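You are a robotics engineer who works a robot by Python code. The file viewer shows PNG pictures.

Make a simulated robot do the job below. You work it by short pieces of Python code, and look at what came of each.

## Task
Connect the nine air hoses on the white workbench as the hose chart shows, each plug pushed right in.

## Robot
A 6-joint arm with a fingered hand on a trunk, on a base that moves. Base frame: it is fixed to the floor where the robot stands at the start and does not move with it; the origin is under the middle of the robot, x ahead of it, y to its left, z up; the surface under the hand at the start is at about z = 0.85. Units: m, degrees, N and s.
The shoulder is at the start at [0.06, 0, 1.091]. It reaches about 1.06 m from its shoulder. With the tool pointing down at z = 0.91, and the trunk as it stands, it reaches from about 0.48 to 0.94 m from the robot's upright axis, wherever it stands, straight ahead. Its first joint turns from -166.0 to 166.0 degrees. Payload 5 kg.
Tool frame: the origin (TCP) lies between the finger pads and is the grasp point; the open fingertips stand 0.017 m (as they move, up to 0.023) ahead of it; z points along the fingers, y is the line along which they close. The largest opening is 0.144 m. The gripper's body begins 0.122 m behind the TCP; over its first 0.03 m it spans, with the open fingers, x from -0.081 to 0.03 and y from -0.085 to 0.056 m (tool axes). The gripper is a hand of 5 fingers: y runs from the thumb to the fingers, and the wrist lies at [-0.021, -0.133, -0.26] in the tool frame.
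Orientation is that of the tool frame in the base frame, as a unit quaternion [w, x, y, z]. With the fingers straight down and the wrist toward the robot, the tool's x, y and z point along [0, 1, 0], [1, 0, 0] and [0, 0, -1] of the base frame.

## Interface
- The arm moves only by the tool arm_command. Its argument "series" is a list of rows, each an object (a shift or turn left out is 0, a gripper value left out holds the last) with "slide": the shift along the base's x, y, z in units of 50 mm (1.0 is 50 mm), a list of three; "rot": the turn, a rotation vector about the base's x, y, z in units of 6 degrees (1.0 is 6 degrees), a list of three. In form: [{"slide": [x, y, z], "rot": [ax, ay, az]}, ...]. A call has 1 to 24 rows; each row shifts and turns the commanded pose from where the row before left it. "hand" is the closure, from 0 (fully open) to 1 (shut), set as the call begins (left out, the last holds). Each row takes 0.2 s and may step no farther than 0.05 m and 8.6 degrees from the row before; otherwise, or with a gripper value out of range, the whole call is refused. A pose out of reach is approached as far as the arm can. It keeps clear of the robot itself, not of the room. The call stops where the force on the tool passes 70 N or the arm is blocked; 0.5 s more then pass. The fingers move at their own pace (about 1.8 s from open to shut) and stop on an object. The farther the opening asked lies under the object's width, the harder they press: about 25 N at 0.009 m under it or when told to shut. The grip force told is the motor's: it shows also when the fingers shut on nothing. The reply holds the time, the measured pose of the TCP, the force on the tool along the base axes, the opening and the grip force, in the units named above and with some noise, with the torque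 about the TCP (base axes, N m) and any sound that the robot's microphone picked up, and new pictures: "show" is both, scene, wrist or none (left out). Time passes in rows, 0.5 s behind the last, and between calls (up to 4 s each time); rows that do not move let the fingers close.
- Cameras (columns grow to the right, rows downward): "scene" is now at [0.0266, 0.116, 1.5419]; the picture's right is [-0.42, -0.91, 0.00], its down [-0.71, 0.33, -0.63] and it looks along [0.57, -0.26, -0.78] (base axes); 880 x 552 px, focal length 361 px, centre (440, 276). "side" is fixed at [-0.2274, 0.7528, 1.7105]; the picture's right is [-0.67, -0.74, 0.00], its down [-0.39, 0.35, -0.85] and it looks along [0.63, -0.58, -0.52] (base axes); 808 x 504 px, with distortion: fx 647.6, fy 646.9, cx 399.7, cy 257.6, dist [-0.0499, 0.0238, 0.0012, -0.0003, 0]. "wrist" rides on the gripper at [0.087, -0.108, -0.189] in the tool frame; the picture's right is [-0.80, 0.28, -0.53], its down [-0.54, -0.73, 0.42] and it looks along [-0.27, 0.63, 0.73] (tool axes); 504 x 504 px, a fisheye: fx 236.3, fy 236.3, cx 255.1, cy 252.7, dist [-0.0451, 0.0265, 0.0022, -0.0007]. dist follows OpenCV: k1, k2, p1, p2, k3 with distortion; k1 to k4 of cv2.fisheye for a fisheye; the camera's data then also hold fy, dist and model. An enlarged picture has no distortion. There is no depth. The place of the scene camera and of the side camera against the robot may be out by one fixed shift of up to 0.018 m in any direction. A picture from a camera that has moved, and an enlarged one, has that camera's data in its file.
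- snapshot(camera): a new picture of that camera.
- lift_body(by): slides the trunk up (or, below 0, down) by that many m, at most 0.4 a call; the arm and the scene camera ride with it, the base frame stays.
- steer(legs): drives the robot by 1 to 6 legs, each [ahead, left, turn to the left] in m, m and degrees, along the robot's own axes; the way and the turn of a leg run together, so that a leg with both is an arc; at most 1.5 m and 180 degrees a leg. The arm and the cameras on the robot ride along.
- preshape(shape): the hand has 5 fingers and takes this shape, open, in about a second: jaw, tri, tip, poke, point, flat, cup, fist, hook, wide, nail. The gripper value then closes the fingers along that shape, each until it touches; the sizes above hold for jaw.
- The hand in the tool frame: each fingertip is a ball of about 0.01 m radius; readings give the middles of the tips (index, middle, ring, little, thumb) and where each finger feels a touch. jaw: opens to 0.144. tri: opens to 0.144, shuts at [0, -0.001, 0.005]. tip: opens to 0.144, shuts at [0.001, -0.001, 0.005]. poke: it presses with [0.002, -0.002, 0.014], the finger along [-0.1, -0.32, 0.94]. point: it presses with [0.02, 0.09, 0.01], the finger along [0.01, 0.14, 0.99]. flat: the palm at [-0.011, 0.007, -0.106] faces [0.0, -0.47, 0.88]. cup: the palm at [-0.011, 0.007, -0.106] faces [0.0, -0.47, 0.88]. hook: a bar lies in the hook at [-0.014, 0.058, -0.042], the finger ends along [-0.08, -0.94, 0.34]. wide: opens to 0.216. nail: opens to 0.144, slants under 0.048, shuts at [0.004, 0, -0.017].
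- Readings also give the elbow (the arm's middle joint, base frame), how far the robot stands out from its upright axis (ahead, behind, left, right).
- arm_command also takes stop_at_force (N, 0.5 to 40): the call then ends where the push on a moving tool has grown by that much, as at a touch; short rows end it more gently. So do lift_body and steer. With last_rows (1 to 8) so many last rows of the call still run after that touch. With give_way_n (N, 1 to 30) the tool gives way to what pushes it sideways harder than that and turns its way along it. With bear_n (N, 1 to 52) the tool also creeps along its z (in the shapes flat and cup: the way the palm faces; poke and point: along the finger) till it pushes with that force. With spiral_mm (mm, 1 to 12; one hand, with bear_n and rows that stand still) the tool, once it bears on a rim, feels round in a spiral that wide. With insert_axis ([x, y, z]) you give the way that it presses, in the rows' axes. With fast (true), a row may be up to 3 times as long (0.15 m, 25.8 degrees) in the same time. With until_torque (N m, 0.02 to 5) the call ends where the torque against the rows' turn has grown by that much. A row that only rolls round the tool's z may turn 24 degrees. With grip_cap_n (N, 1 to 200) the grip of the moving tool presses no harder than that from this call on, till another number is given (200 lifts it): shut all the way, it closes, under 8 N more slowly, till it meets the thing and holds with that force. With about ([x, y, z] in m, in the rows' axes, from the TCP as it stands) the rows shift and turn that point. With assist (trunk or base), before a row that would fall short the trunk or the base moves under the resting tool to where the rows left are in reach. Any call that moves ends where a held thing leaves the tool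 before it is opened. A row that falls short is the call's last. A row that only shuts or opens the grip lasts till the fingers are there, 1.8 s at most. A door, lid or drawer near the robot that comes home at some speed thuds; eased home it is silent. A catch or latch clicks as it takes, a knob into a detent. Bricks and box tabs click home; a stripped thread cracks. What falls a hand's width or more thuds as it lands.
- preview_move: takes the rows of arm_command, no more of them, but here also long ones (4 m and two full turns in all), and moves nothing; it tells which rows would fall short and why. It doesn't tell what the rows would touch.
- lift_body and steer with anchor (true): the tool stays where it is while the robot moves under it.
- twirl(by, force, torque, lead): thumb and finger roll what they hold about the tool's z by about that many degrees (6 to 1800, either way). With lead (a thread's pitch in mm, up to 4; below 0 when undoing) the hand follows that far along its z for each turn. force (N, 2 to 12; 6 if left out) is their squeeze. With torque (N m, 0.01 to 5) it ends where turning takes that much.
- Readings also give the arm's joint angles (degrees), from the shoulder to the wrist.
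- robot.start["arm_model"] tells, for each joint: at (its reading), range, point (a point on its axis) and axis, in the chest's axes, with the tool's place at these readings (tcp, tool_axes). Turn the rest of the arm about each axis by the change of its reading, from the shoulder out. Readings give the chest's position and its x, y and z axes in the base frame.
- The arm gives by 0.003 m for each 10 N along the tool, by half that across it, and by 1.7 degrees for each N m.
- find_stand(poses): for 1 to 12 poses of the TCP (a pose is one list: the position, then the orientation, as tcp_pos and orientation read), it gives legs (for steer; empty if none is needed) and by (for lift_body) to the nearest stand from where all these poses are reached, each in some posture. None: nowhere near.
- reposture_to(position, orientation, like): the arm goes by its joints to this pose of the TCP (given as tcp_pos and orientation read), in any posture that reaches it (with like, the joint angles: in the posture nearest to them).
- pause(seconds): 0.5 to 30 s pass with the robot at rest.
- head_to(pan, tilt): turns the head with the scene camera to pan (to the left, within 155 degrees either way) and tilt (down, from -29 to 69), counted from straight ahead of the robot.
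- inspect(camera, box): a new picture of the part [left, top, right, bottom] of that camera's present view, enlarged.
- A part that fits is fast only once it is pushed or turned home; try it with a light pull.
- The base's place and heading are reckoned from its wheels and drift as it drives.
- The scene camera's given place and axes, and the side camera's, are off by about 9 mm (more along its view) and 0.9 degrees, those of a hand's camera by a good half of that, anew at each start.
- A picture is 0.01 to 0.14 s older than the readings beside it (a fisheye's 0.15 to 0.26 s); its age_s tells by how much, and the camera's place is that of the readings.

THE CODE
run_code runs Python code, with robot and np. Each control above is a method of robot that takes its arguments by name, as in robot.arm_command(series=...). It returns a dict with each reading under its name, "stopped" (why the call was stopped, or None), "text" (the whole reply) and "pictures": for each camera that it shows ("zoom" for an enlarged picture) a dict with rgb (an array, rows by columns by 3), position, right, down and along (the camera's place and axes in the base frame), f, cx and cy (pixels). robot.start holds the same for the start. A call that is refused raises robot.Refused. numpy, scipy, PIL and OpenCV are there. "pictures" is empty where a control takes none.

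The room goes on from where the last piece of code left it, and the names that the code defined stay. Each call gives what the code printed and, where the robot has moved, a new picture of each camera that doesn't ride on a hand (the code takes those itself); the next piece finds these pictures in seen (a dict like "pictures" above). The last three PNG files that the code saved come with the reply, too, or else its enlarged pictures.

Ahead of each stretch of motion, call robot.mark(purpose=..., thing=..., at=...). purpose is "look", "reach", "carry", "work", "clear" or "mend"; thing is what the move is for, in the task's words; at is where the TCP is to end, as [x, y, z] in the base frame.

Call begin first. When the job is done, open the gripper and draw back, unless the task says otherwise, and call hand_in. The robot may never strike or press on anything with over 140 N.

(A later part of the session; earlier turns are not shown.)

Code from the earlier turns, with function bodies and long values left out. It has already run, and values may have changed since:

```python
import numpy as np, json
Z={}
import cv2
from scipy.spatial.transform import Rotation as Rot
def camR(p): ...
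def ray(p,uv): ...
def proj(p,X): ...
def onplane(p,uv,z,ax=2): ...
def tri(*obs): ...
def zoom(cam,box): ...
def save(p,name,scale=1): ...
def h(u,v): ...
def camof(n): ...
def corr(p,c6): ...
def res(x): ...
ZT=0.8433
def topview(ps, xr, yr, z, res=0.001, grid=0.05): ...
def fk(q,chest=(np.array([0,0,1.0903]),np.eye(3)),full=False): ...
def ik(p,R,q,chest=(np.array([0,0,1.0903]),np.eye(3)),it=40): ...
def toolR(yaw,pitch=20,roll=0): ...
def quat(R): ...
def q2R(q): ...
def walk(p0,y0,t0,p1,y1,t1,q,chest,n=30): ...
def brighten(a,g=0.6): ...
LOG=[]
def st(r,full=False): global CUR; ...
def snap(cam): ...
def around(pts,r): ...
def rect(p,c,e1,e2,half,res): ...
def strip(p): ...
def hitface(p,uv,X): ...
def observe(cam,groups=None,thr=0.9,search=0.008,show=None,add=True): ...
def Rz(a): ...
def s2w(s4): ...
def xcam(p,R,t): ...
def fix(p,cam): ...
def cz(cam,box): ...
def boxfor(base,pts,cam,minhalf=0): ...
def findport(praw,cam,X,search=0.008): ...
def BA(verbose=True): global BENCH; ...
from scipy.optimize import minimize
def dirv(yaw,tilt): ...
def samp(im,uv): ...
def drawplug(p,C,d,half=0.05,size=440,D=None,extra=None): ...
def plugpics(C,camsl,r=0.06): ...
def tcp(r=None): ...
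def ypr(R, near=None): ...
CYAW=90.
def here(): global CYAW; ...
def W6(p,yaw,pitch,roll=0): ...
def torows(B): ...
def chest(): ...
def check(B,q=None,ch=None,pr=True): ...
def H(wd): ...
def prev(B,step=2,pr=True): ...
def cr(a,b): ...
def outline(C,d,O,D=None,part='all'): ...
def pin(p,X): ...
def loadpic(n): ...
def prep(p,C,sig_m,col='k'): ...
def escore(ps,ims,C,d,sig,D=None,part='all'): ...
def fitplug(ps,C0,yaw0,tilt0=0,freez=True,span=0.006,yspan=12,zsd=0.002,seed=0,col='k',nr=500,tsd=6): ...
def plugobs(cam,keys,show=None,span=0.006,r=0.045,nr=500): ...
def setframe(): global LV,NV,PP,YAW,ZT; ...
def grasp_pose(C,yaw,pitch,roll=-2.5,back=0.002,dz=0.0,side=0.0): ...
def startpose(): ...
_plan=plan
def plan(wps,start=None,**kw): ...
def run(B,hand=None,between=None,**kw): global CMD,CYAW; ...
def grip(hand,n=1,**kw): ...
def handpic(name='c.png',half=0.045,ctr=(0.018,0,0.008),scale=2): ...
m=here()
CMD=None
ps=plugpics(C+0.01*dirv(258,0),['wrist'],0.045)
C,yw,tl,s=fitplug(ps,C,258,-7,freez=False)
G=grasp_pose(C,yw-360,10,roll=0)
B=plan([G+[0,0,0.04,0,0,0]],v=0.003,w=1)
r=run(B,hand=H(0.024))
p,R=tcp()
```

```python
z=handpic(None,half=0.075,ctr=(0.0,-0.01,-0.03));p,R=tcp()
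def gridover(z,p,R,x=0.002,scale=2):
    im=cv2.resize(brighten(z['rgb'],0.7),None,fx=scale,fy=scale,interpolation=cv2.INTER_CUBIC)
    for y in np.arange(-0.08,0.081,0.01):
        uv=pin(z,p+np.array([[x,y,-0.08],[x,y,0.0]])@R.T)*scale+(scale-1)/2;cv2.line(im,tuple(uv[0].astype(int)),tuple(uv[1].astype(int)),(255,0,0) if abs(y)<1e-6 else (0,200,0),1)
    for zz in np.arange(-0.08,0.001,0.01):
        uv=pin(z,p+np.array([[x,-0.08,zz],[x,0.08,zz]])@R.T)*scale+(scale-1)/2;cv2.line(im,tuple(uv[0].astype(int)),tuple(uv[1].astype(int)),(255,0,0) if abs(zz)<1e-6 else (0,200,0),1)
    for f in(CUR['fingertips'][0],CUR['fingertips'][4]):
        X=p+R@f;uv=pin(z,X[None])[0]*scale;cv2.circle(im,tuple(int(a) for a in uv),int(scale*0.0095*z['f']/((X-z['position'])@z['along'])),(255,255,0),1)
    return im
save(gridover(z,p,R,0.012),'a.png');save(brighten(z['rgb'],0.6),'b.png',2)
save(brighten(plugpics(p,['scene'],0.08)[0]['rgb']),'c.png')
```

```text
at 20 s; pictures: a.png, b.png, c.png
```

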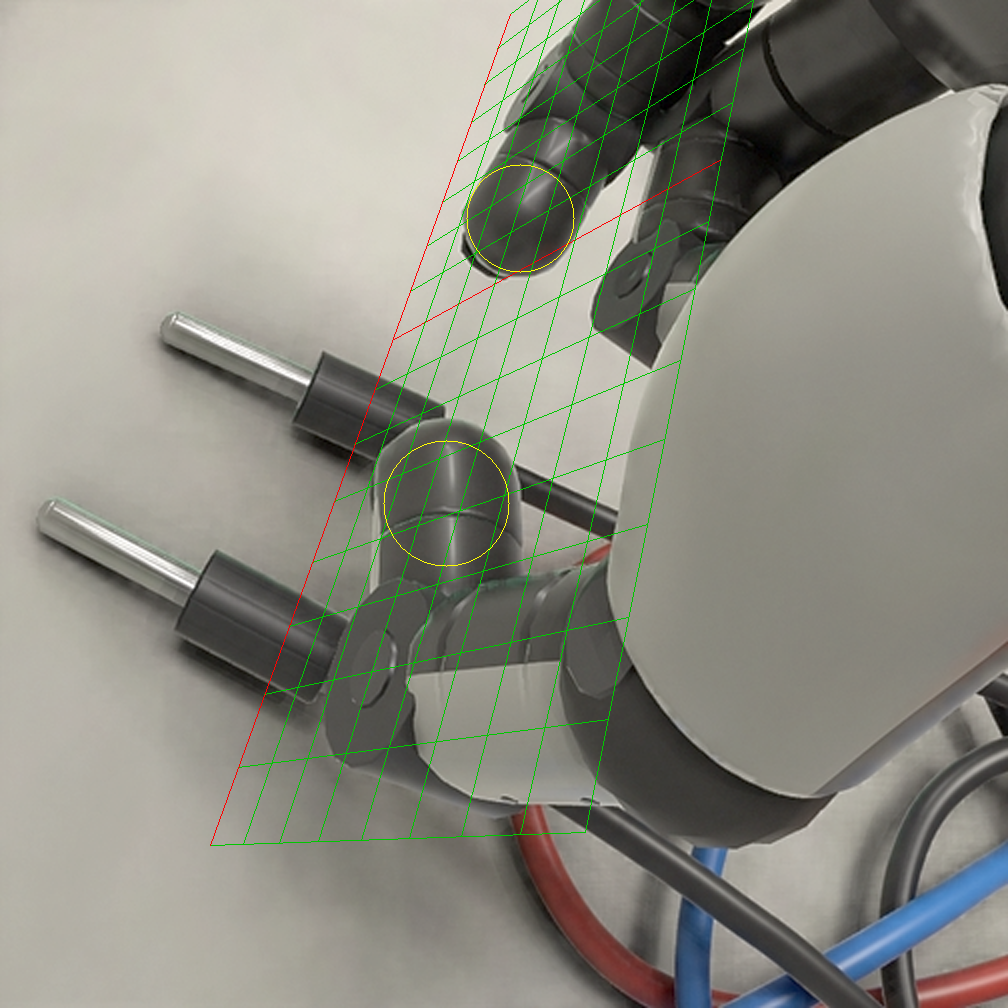

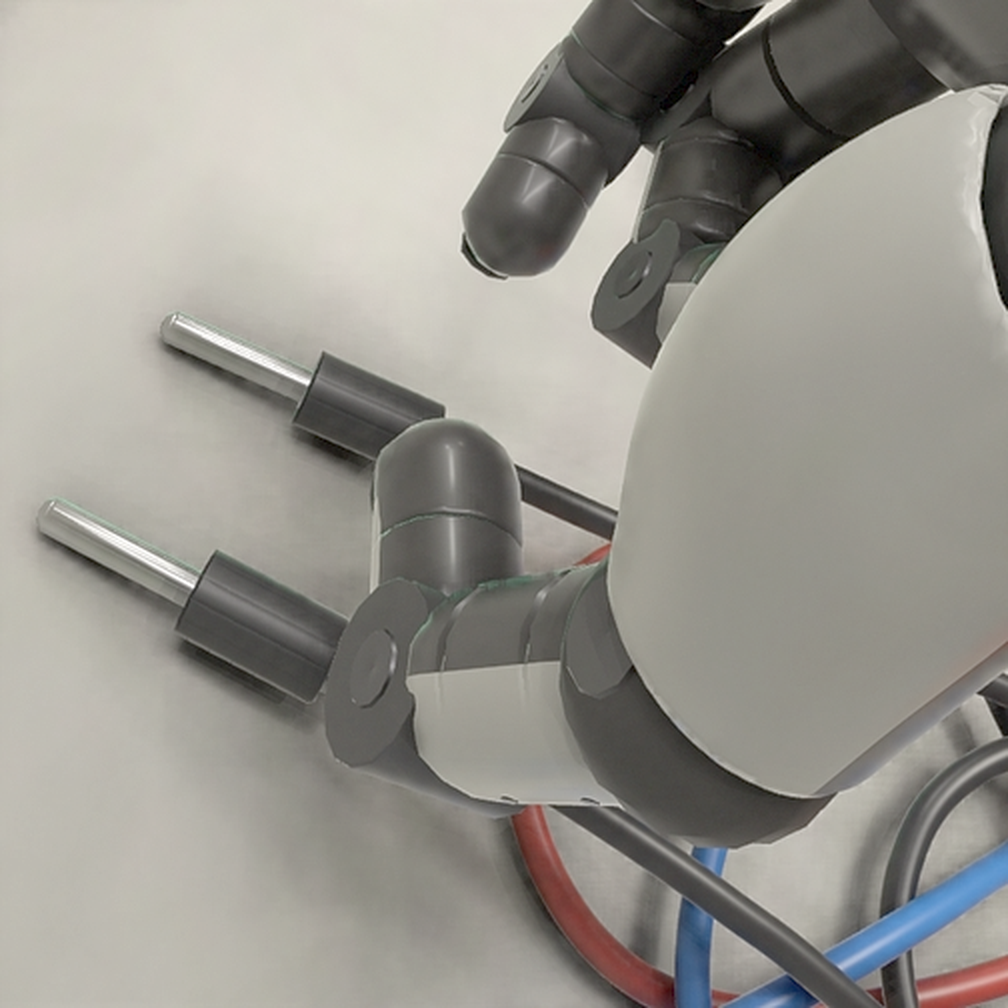

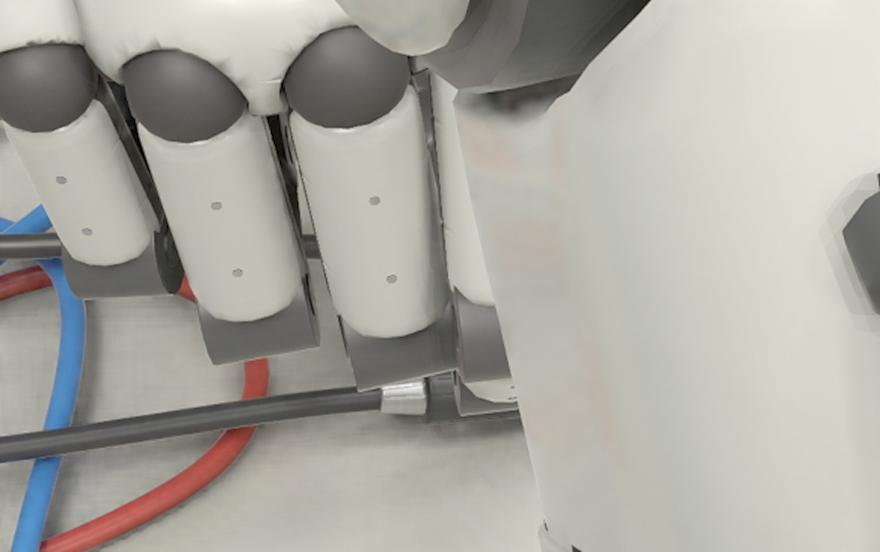

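```python
PIN=np.array([0.0005,-0.001,0.0047])
G=grasp_pose(C,yw-360,10,roll=-1.5,back=0.002,dz=0.001);print(G)
robot.mark(purpose='mend',thing='black hose plug',at=G[:3].tolist())
st(robot.preshape(shape='tip'))
B=plan([G+[0,0,0.021,0,0,0]],v=0.0005,w=0.2,ease=False);print(len(B))
r=grip(H(0.022))
```

```text
[  0.5086  -0.0951   0.8683 -99.1149  10.      -1.5   ]
t 20.6 p [0.5098, -0.0942, 0.8885] F [-0.7, 0.2, 0.1] T [0.0, -0.02, 0.01] w 0.1312 g 0.1 q [5.1, 26.4, 0.0, 83.1, -58.2, 138.2, 134.5] stop None {}
9
t 23.6 p [0.5097, -0.0943, 0.8886] F [0.1, 0.3, -0.2] T [0.02, 0.02, 0.03] w 0.0189 g 0.0 q [5.1, 26.4, 0.0, 83.1, -58.2, 138.2, 134.5] stop None {}
  tips [0.0014, 0.0205, 0.0058] [0.0001, -0.0218, 0.0042] []
at 24 s; pictures: scene, side
```

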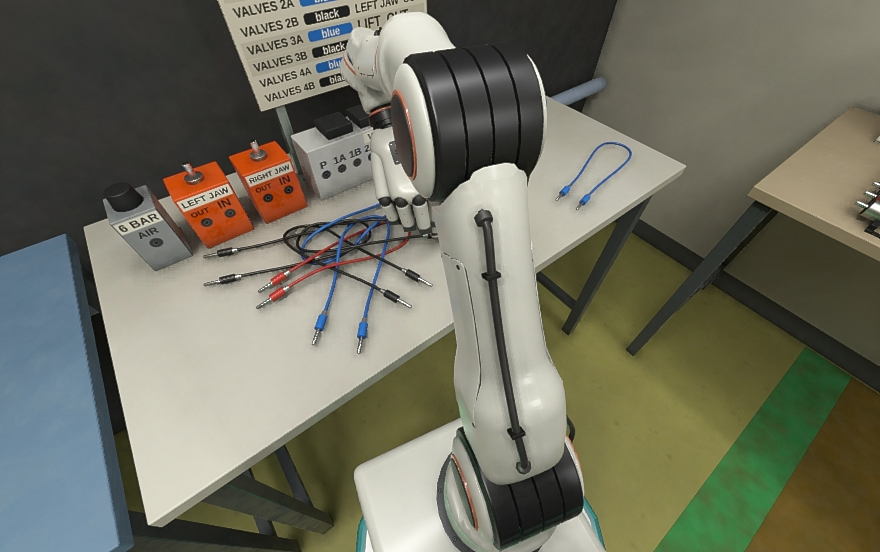

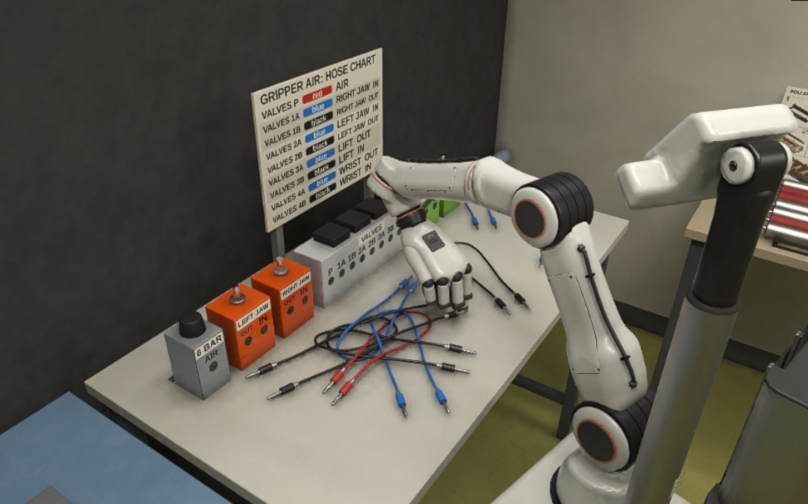

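```python
robot.mark(purpose='reach',thing='black hose plug',at=G[:3].tolist())
B=plan([G+[0,0,0.004,0,0,0],G+[0,0,-0.004,0,0,0]],v=0.004,ease=False)
r=run(B,stop_at_force=3)
z=handpic('a.png',half=0.03,ctr=(0.012,0,0.008))
r=grip(1.0,n=6,grip_cap_n=5,bear_n=3);print(r['text'])
z=handpic('b.png',half=0.03,ctr=(0.012,0,0.008))
```

```text
t 25.6 p [0.5087, -0.0967, 0.8688] F [0.2, 0.2, 0.3] T [0.03, -0.02, 0.0] w 0.0229 g 0.0 q [5.1, 28.4, 0.0, 83.5, -57.1, 136.6, 135.8] stop stopped in row 7: the force on the tool changed by as much as was asked; the commanded pose now lies on the row's line, as far along as the tool got {}
t 28.2 p [0.5089, -0.0958, 0.8674] F [0.3, 0.3, 2.2] T [0.0, -0.06, -0.01] w 0.0121 g 5.3 q [5.1, 28.3, 0.0, 83.7, -56.7, 136.1, 136.1] stop None {'touch': [[0.001, 0.0054, 0.0084], None, None, None, [-0.0019, -0.012, 0.0086]]}
  tips [0.0028, 0.0128, 0.0048] [-0.0005, -0.0179, 0.0035] ['touch: [[0.001, 0.0054, 0.0084], -, -, -, [-0.0019, -0.012, 0.0086]]']
t: 28.2
tcp_pos: [0.5089, -0.0958, 0.8674]
orientation: [-0.072, -0.648, 0.757, -0.046]
wrist_force: [0.3, 0.3, 2.2]
mean force: [1.01, 0.57, 3.05]
torque: [0.0, -0.06, -0.01]
gripper_width: 0.0121
finger_force: 5.3
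shape: tip
fingertips: [[0.0028, 0.0128, 0.0048], [-0.0123, -0.004, -0.0808], [-0.0349, -0.0065, -0.0909], [-0.052, -0.009, -0.0984], [-0.0005, -0.0179, 0.0035]]
touch: [[0.001, 0.0054, 0.0084], -, -, -, [-0.0019, -0.012, 0.0086]]
joint angles: [5.1, 28.3, 0.0, 83.7, -56.7, 136.1, 136.1]
elbow: [0.261, -0.0174, 1.2382]
joints allow a turn about the tool's z of: [30.0, -170.0]
trunk travel left (down, up): [-0.352, 0.238]
robot x, y, heading: [0.0009, 0.0022, -0.2]
stands out: [0.72, 0.319, 0.319, 0.319]
chest position: [0.0008, 0.0002, 0.9423]
chest axes: [[1.0, 0.0, -0.0011], [0.0, 1.0, -0.0003], [0.0011, 0.0003, 1.0]]
head pan, tilt: [-24.7, 51.1]
at 28 s; pictures: scene, side, a.png, b.png
```

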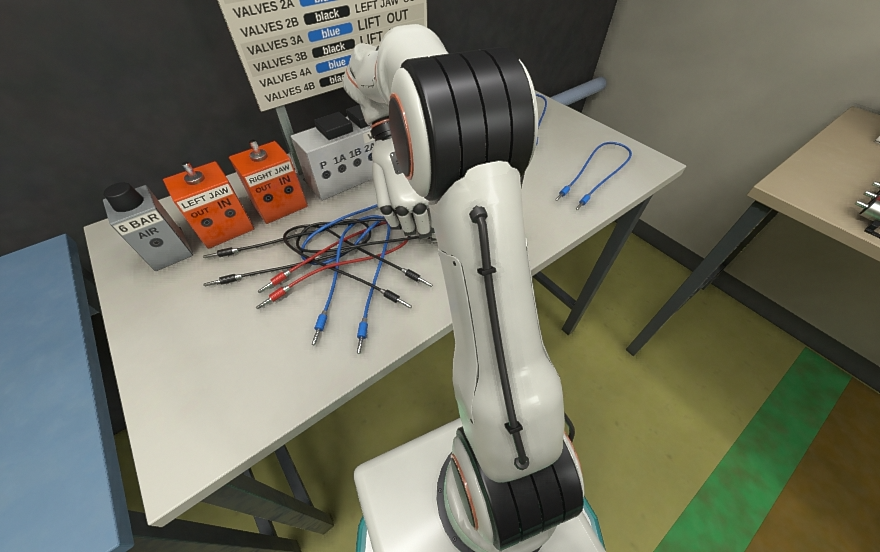

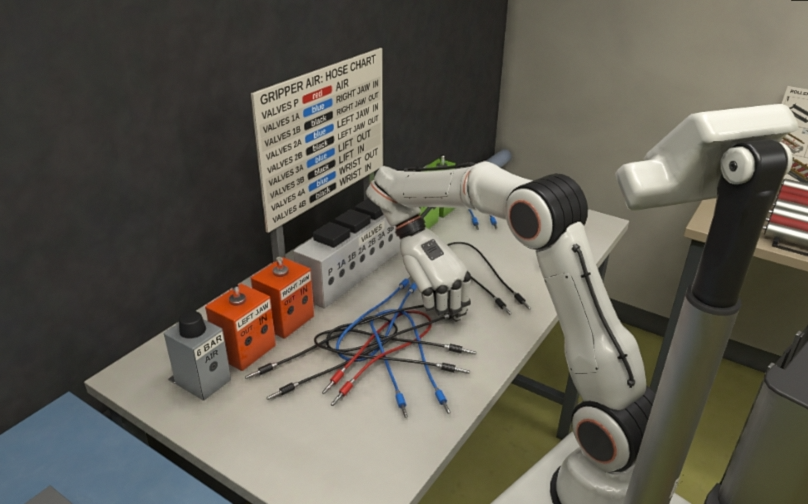

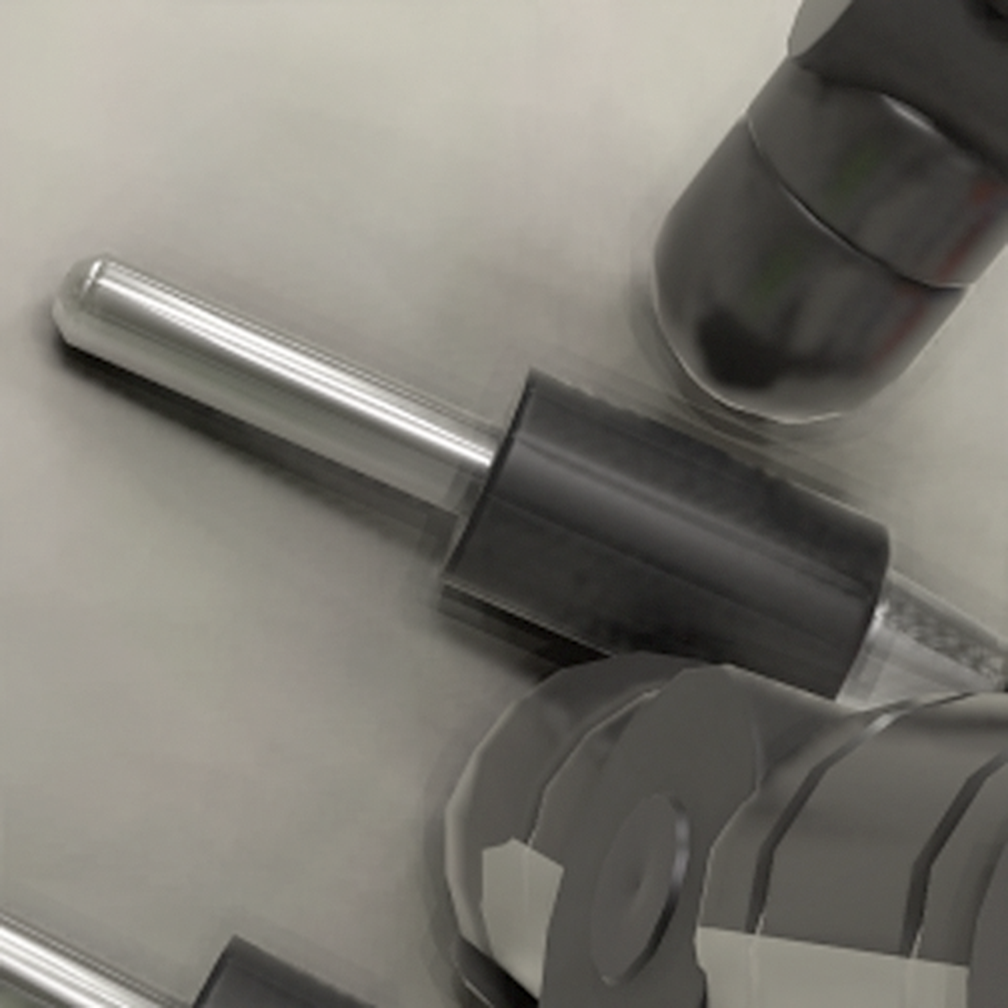

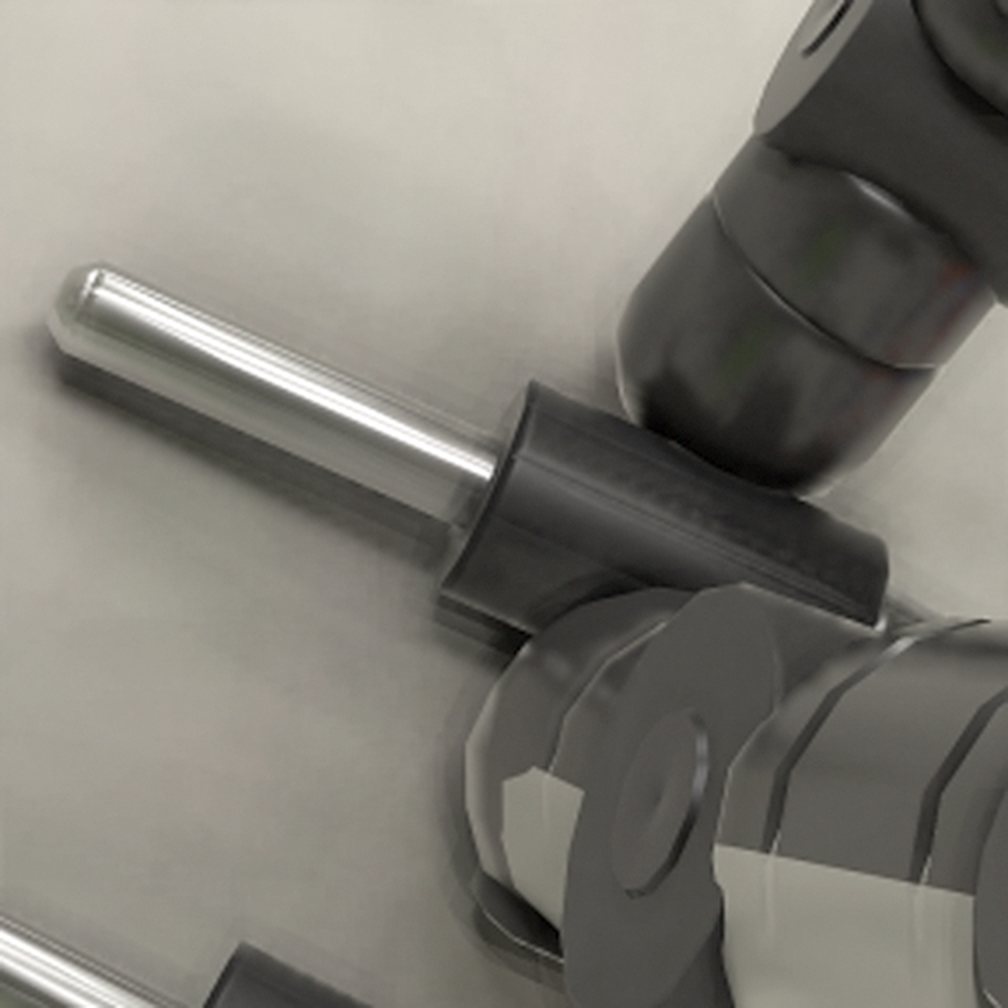

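```python
CMD=None;m=here()
robot.mark(purpose='carry',thing='black hose plug',at=(m[:3]+[0,0,0.03]).tolist())
B=plan([m+[0,0,0.03,0,0,0]],v=0.008)
r=run(B);print(r['fingertips'][0],r['fingertips'][4])
z=handpic('b.png',half=0.03,ctr=(0.012,0,0.008))
```

```text
t 29.5 p [0.5076, -0.0952, 0.8972] F [0.7, 0.4, 0.1] T [0.03, -0.01, 0.01] w 0.012 g 4.8 q [5.2, 27.0, 0.0, 81.5, -62.1, 143.2, 130.4] stop None {'touch': [[0.0011, 0.0045, 0.0082], None, None, None, [0.0003, -0.009, 0.0064]]}
  >> ['touch: [[0.0011, 0.0045, 0.0082], -, -, -, [0.0003, -0.009, 0.0064]]']
  err mm [-1.3  0.6 -0.2] deg [0. 0. 0.]
[0.0028, 0.0128, 0.0048] [-0.0005, -0.0179, 0.0035]
at 30 s; pictures: scene, side, b.png
```

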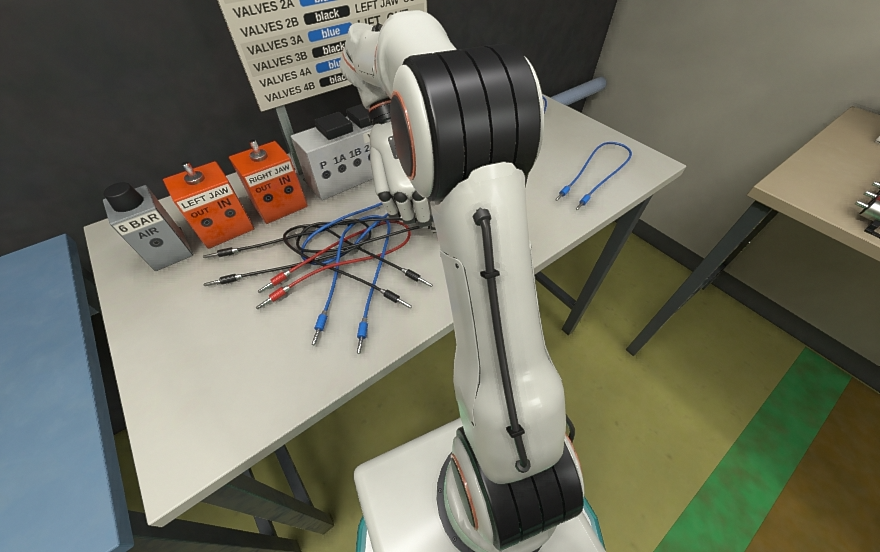

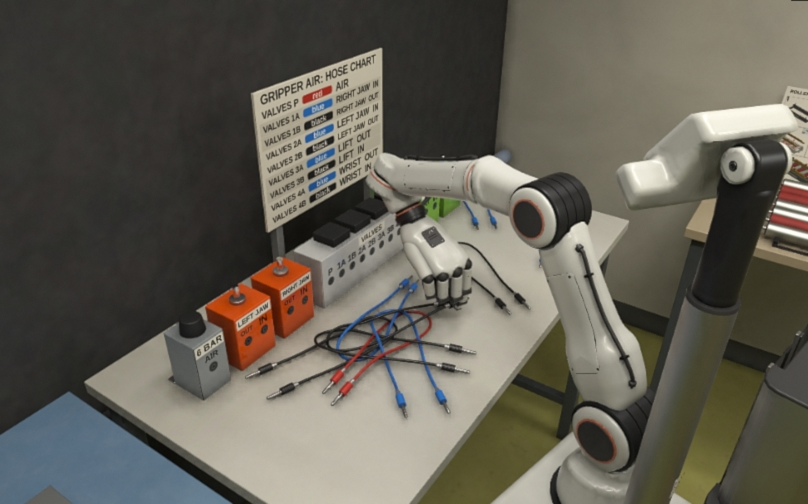

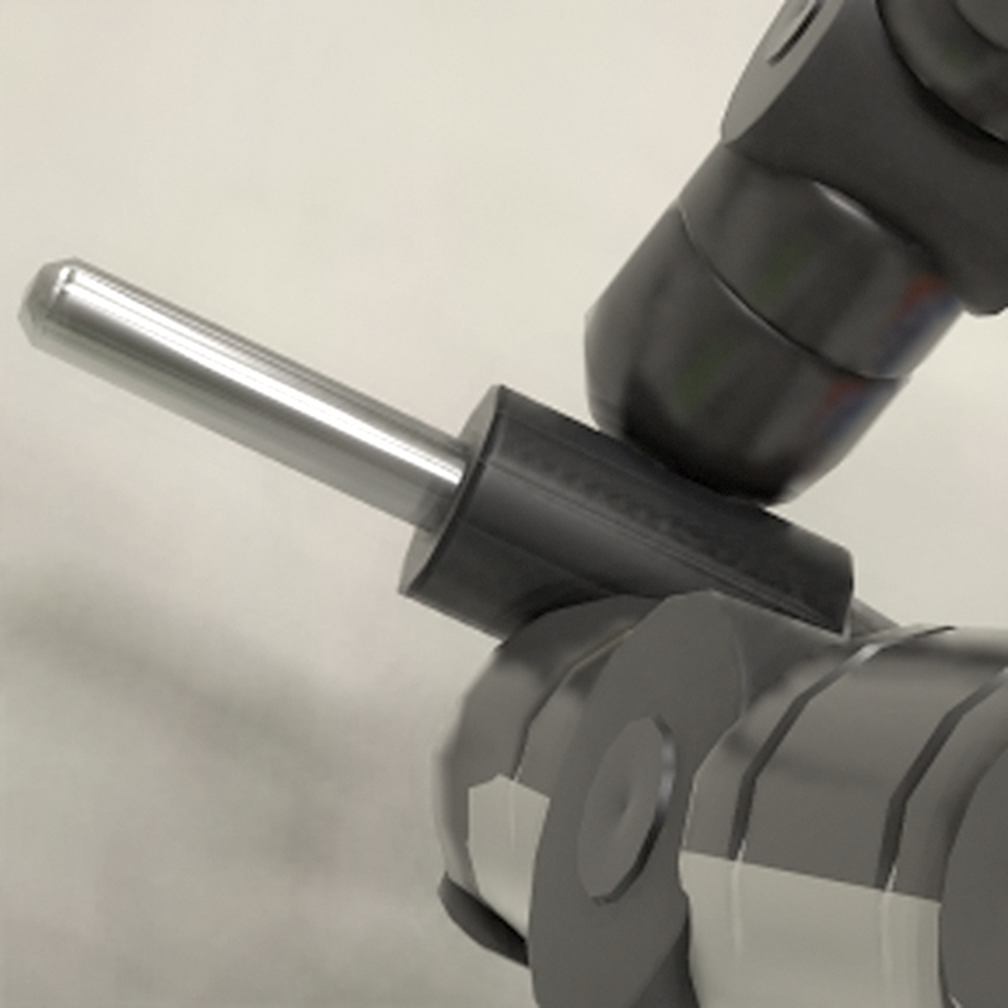

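```python
def heap(name='a.png',cam='side',box=None):
    z=cz(cam,box or {'side':[215,225,560,440],'scene':[170,150,530,375]}[cam]);save(brighten(z['rgb'],0.8),name,1.5);return z
m=here()
robot.mark(purpose='carry',thing='black hose',at=[0.50,-0.28,0.94])
B=plan([W6([0.503,-0.17,0.925],-96,12,0),W6([0.50,-0.28,0.94],-90,12,0)],v=0.015);check(B)
r=run(B);print(r['fingertips'][0],r['fingertips'][4])
heap('a.png');z=handpic('b.png',half=0.03,ctr=(0.012,0,0.008))
```

```text
rows 14 end q [ 20.  28.   0.  74. -77. 141. 108.] err 0.0000 margins [144.  90.  66.  87.  20.  42.] j6min 141 maxstep 2.0 wrist n max -0.091
t 30.7 p [0.5071, -0.1059, 0.902] F [0.4, -0.3, 0.0] T [0.02, -0.02, 0.03] w 0.0 g 0.1 q [5.8, 26.8, 0.0, 81.2, -64.0, 144.0, 128.9] stop stopped in row 3: the held thing left the tool; the commanded pose is now the measured one {}
[0.0028, 0.0084, 0.0061] [0.0003, -0.012, 0.0034]
at 31 s; pictures: scene, side, a.png, b.png
```

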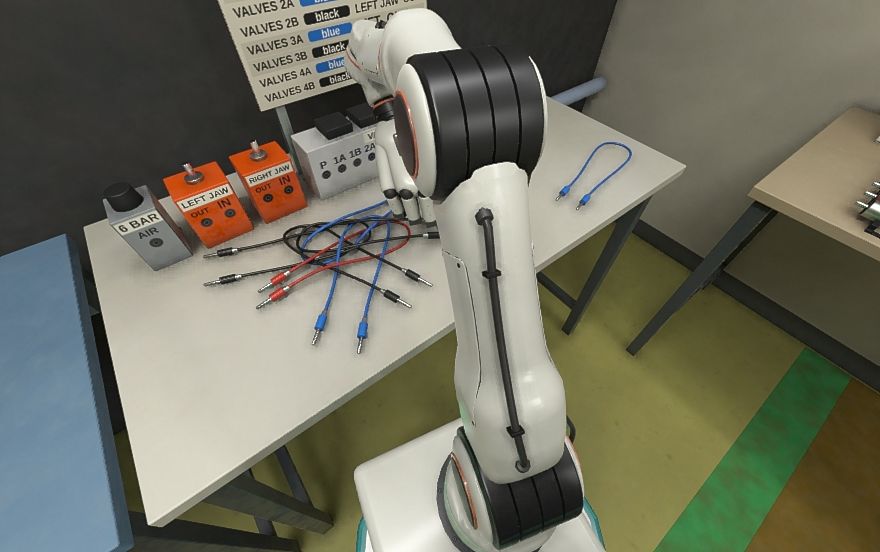

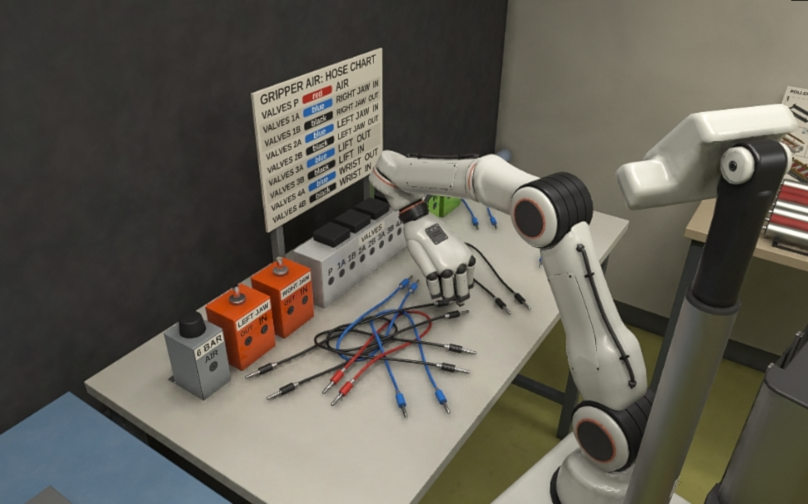

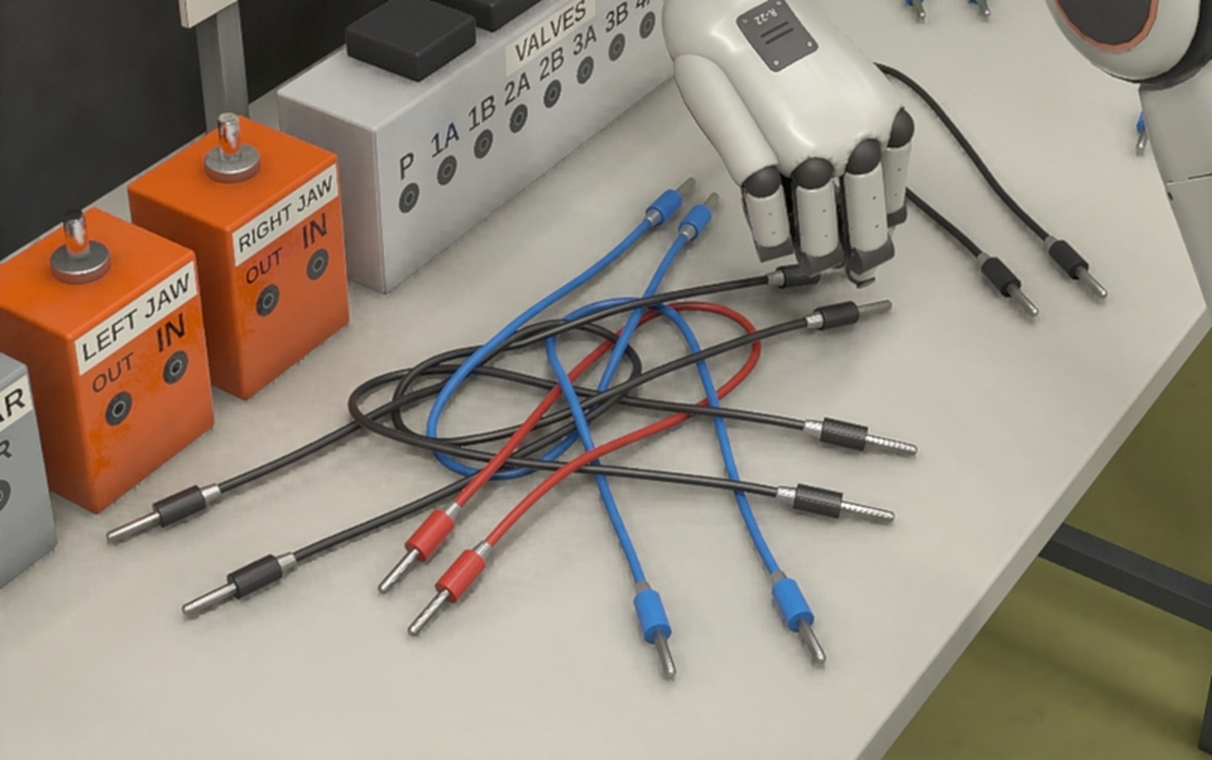

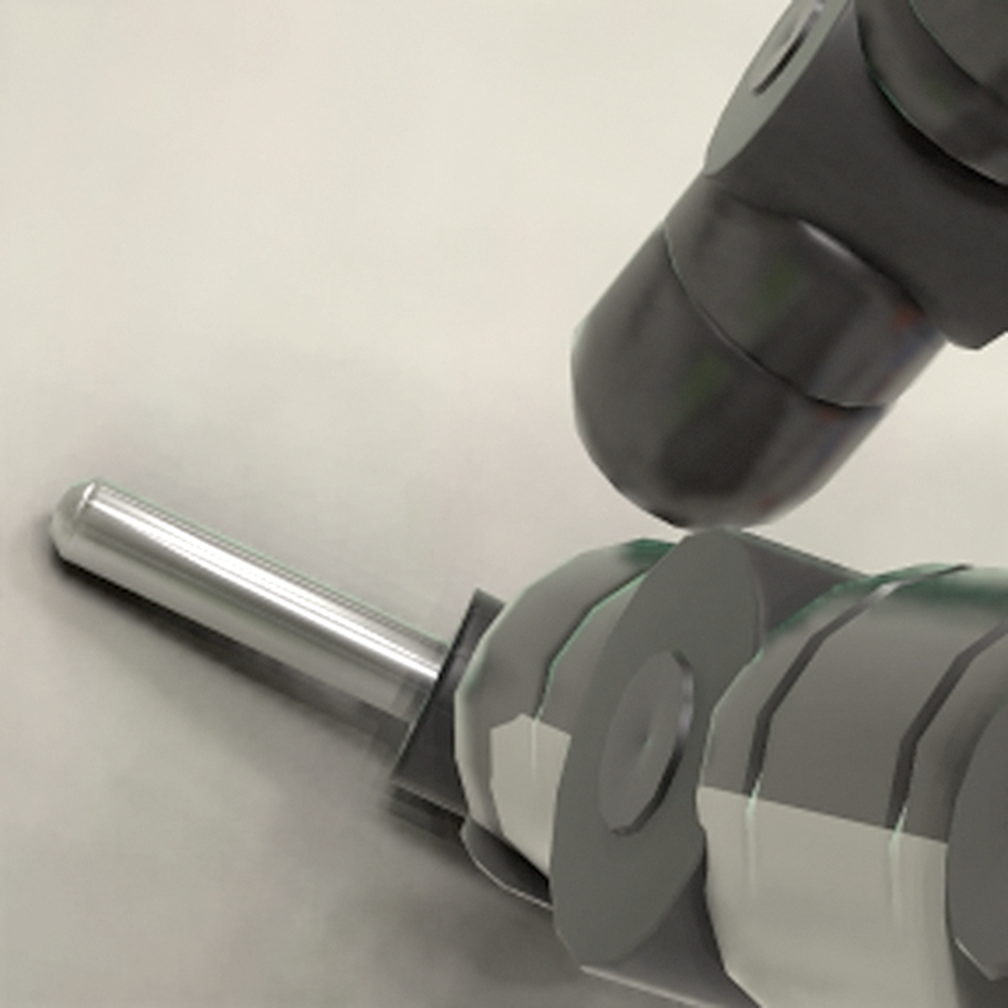

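```python
b=zoom('side',[235,265,490,425]);a=Z['d_heap']
A=a['rgb'].astype(np.float32).mean(2);Bb=b['rgb'].astype(np.float32).mean(2)
save(np.dstack([A,Bb,Bb]).astype(np.uint8),'a.png',1.6)
p,R=tcp();z=handpic(None,half=0.06,ctr=(0.0,0,-0.015));save(gridover(z,p,R,0.012),'b.png')
for e in LOG[-6:]: print(e['t'],e['gripper_width'],e['finger_force'],e['fingertips'][0],e['fingertips'][4],e.get('touch'))
```

```text
20.6 0.1312 0.1 [0.0002, 0.0773, 0.0048] [0.0007, -0.0786, 0.0044] None
23.6 0.0189 0.0 [0.0014, 0.0205, 0.0058] [0.0001, -0.0218, 0.0042] None
25.6 0.0229 0.0 [0.0014, 0.0205, 0.0058] [-0.0002, -0.0222, 0.0029] None
28.2 0.0121 5.3 [0.0028, 0.0128, 0.0048] [-0.0005, -0.0179, 0.0035] [[0.001, 0.0054, 0.0084], None, None, None, [-0.0019, -0.012, 0.0086]]
29.5 0.012 4.8 [0.0028, 0.0128, 0.0048] [-0.0005, -0.0179, 0.0035] [[0.0011, 0.0045, 0.0082], None, None, None, [0.0003, -0.009, 0.0064]]
30.7 0.0 0.1 [0.0028, 0.0084, 0.0061] [0.0003, -0.012, 0.0034] None
at 31 s; pictures: a.png, b.png
```

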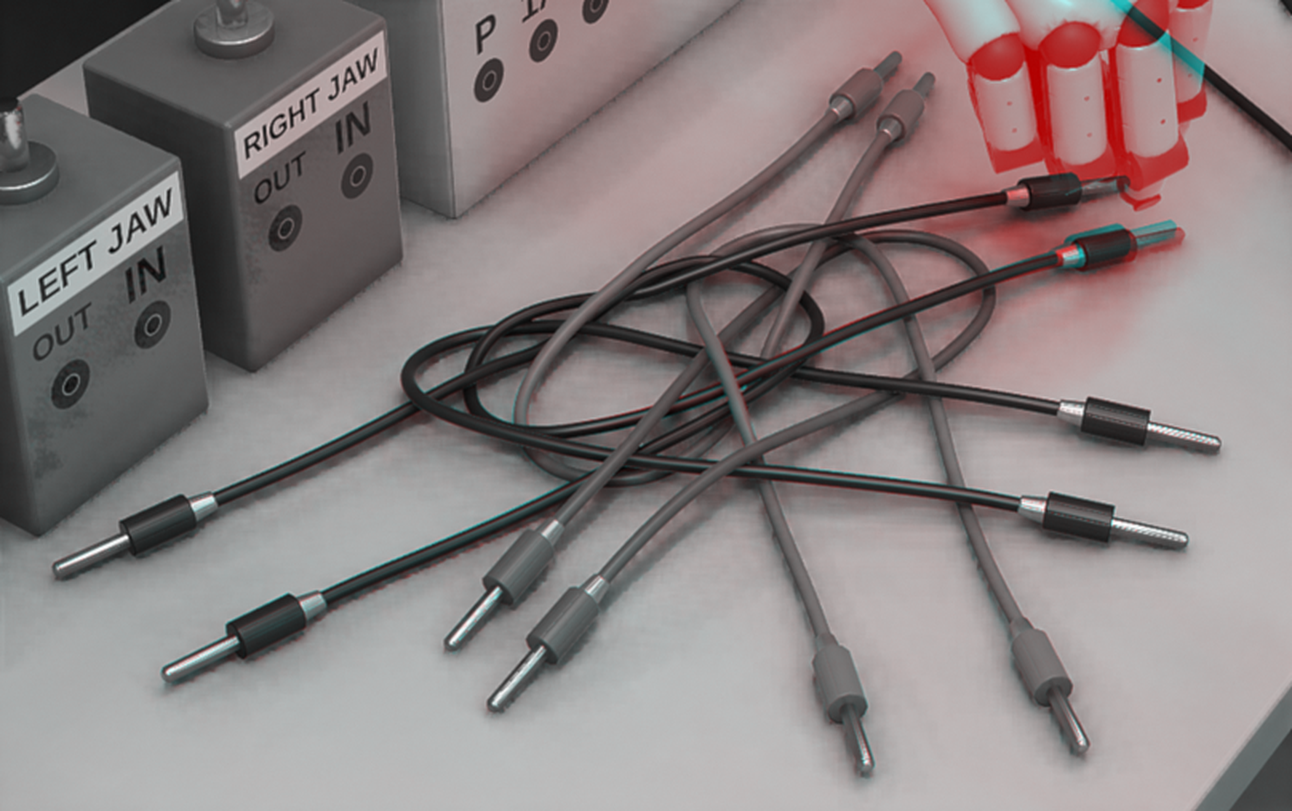

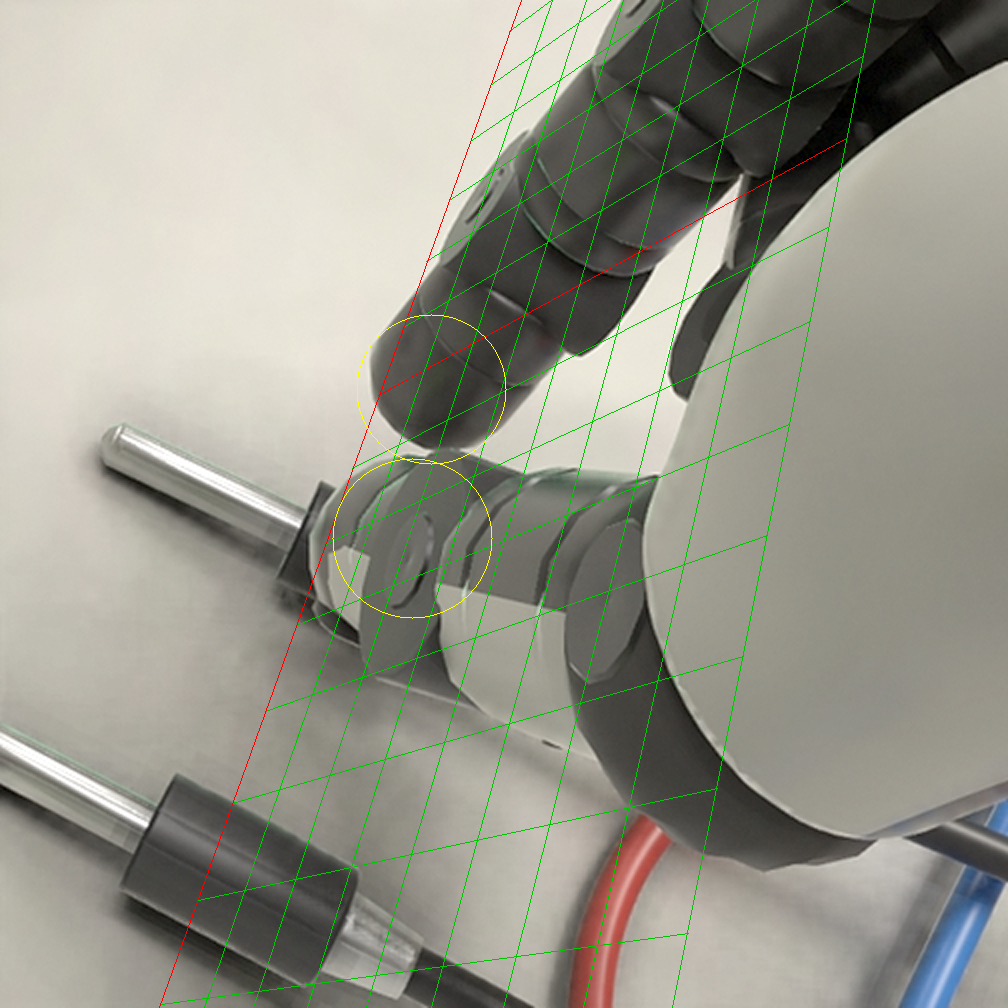

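```python
ps=plugpics(C+0.01*dirv(258,0),['side'],0.045)
C,yw,tl,s=fitplug(ps,C,260,-7,freez=False);print(C,yw,tl,s)
C=C+np.array([-0.001,0.0005,0])
save(np.hstack([drawplug(p,C,dirv(yw,tl),0.04,500) for p in ps+plugpics(C+0.01*dirv(258,0),['wrist'],0.045)]),'a.png')
G=grasp_pose(C,yw-360,6,roll=-1.5,back=0.0,dz=0.002);print(G)
```

```text
[ 0.5044 -0.0986  0.8615] 260.591991709021 -6.680660502434143 0.315221440586261
[  0.5027  -0.097    0.8694 -99.408    6.      -1.5   ]
at 31 s; pictures: a.png
```

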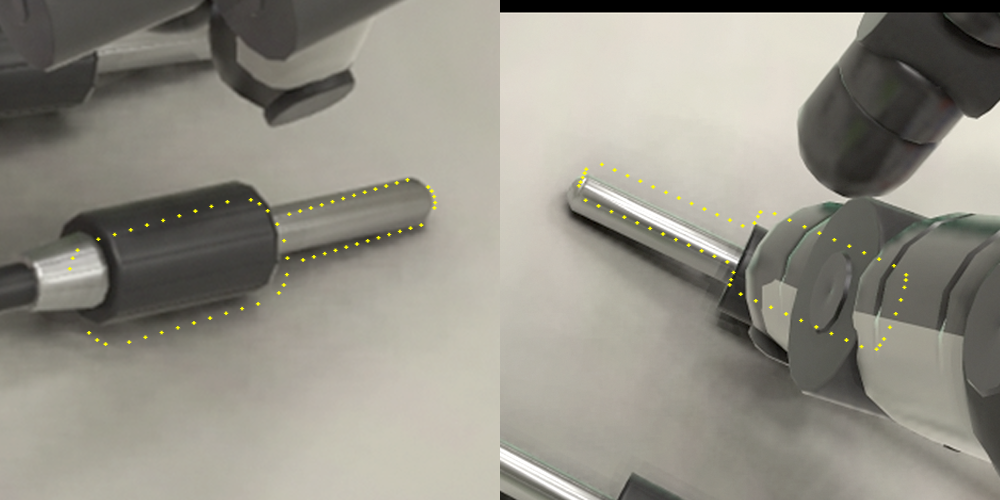

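```python
def prep(p,C,sig_m,col='k'):
    mpp=((C-p['position'])@p['along'])/p['f'];a=p['rgb'].astype(np.float32)
    if col=='k': m=np.clip((120-a.max(2))/70,0,1)*np.clip((30-(a.max(2)-a.min(2)))/10,0,1)
    elif col=='b': m=np.clip((a[...,2]-a[...,0]-10)/50,0,1)
    else: m=np.clip((a[...,0]-a[...,1]-20)/50,0,1)*np.clip((30-(a[...,1]-a[...,2]))/15,0,1)
    a=np.dstack([np.sqrt(a/255)*255,m]).astype(np.float32)
    return cv2.GaussianBlur(a,(0,0),max(0.6,sig_m/mpp))
def fitplug(ps,C0,yaw0,tilt0=0,freez=True,span=0.006,yspan=12,zsd=0.002,seed=0,col='k',nr=500,tsd=6,nk=6):
    rng=np.random.default_rng(seed);C0=np.array(C0,float)
    def pose(x): return C0+np.array([x[0],x[1],x[2] if freez else 0])*0.001,dirv(yaw0+x[3]*2,tilt0+x[4]*2)
    st_=None
    for sig in(0.0013,0.0006,0.0003):
        ims=[prep(p,C0,sig*0.8,col) for p in ps]
        f=lambda x:-escore(ps,ims,*pose(x),sig)+0.002*(x[2]*0.001/zsd)**2+0.005*(x[4]*2/tsd)**2
        if st_ is None:
            c=rng.uniform(-1,1,(nr,5))*[span*1000,span*1000,1.5*freez,yspan/2,1.5];c[0]=0;v=np.array([f(k) for k in c]);st_=c[np.argsort(v)[:nk]]
        rs=[minimize(f,k,method='Nelder-Mead',options=dict(initial_simplex=np.vstack([k,k+np.eye(5)*sig*1000]),xatol=0.04,fatol=2e-4,maxfev=200)) for k in st_]
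        rs.sort(key=lambda r:r.fun);st_=[]
        for r in rs:
            if all(np.abs(r.x-k).max()>0.5 for k in st_): st_.append(r.x)
        st_=st_[:3]
    x=rs[0].x;C,d=pose(x);return C,yaw0+x[3]*2,tilt0+x[4]*2,-rs[0].fun
ps=plugpics(C+0.01*dirv(258,0),['side','wrist'],0.045)
C,yw,tl,s=fitplug(ps,[0.507,-0.098,0.862],260,-8);print(C,yw,tl,s)
save(np.hstack([drawplug(p,C,dirv(yw,tl),0.04,500) for p in ps]),'a.png')
```

```text
[ 0.5077 -0.101   0.8612] 257.7896910985545 -9.674545140643549 0.39094659997400744
at 31 s; pictures: a.png
```

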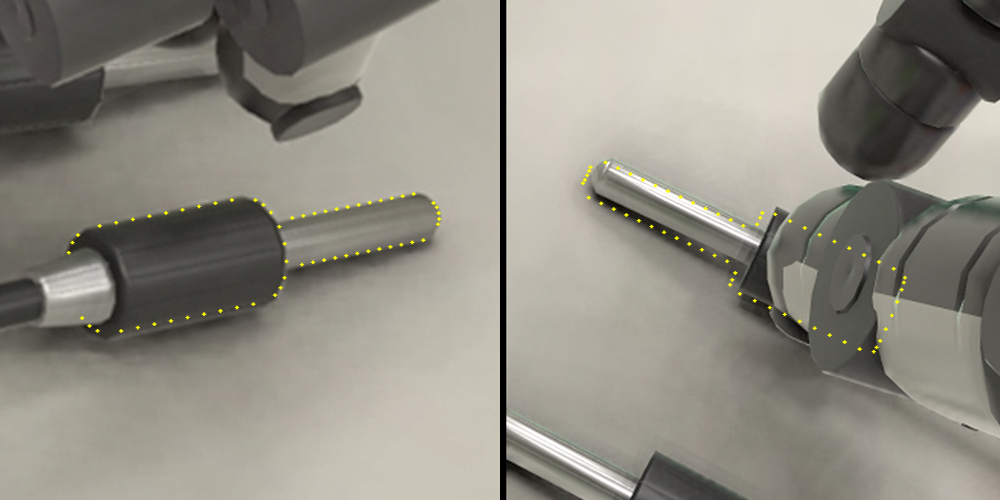

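```python
C=np.array([0.507,-0.100,0.8612]);G=grasp_pose(C,-101,6,roll=-1.5,back=0.0,dz=0.002)
sd=dirv(-101-90,0)
robot.mark(purpose='mend',thing='black hose plug',at=(G[:3]+0.036*sd).tolist())
CMD=None
B=plan([G+[0,0,0.022,0,0,0],G+[0,0,0.001,0,0,0]],v=0.006)
run(B,hand=H(0.024))
G2=G.copy();G2[:3]+=0.038*sd;G3=G.copy();G3[:3]+=0.034*sd+[0,0,0.028];G3[4:]=[4,0]
B=plan([G2,G3],v=0.008);check(B);run(B)
st(robot.preshape(shape='nail'))
C=C+0.033*sd
ps=plugpics(C+0.01*dirv(258,0),['side','wrist'],0.055)
C,yw,tl,s=fitplug(ps[1:],C,255,-8,span=0.01,yspan=20,freez=False);print(C,yw,tl,s)
save(np.hstack([drawplug(p,C,dirv(yw,tl),0.05,500) for p in ps]),'a.png')
```

```text
t 32.4 p [0.5063, -0.1001, 0.8692] F [0.2, 0.8, 0.4] T [0.02, 0.06, -0.04] w 0.0248 g 0.0 q [7.5, 28.1, 0.0, 83.3, -54.8, 137.3, 133.4] stop None {}
  err mm [-0.  -1.2 -1.2] deg [ 0.35  0.1  -0.13]
rows 10 end q [  8.  20.   0.  90. -53. 136. 133.] err 0.0000 margins [156.  90.  55. 109.  27.  35.] j6min 132 maxstep 2.0 wrist n max -0.100
t 34.7 p [0.4726, -0.0934, 0.898] F [0.5, -1.6, -0.1] T [0.02, 0.0, -0.02] w 0.0248 g 0.1 q [8.5, 20.0, 0.0, 90.2, -52.6, 136.2, 132.6] stop None {}
  err mm [-0.4 -1.   0.6] deg [-0.12 -0.42  0.02]
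t 35.6 p [0.4725, -0.0932, 0.8976] F [0.6, 0.5, 0.1] T [-0.02, -0.04, -0.03] w 0.1353 g 0.2 q [8.4, 20.0, 0.0, 90.2, -52.6, 136.3, 132.7] stop None {}
[ 0.4778 -0.0918  0.8612] 245.70540096241115 -9.480588817706705 0.5042516934613692
at 36 s; pictures: scene, side, a.png
```

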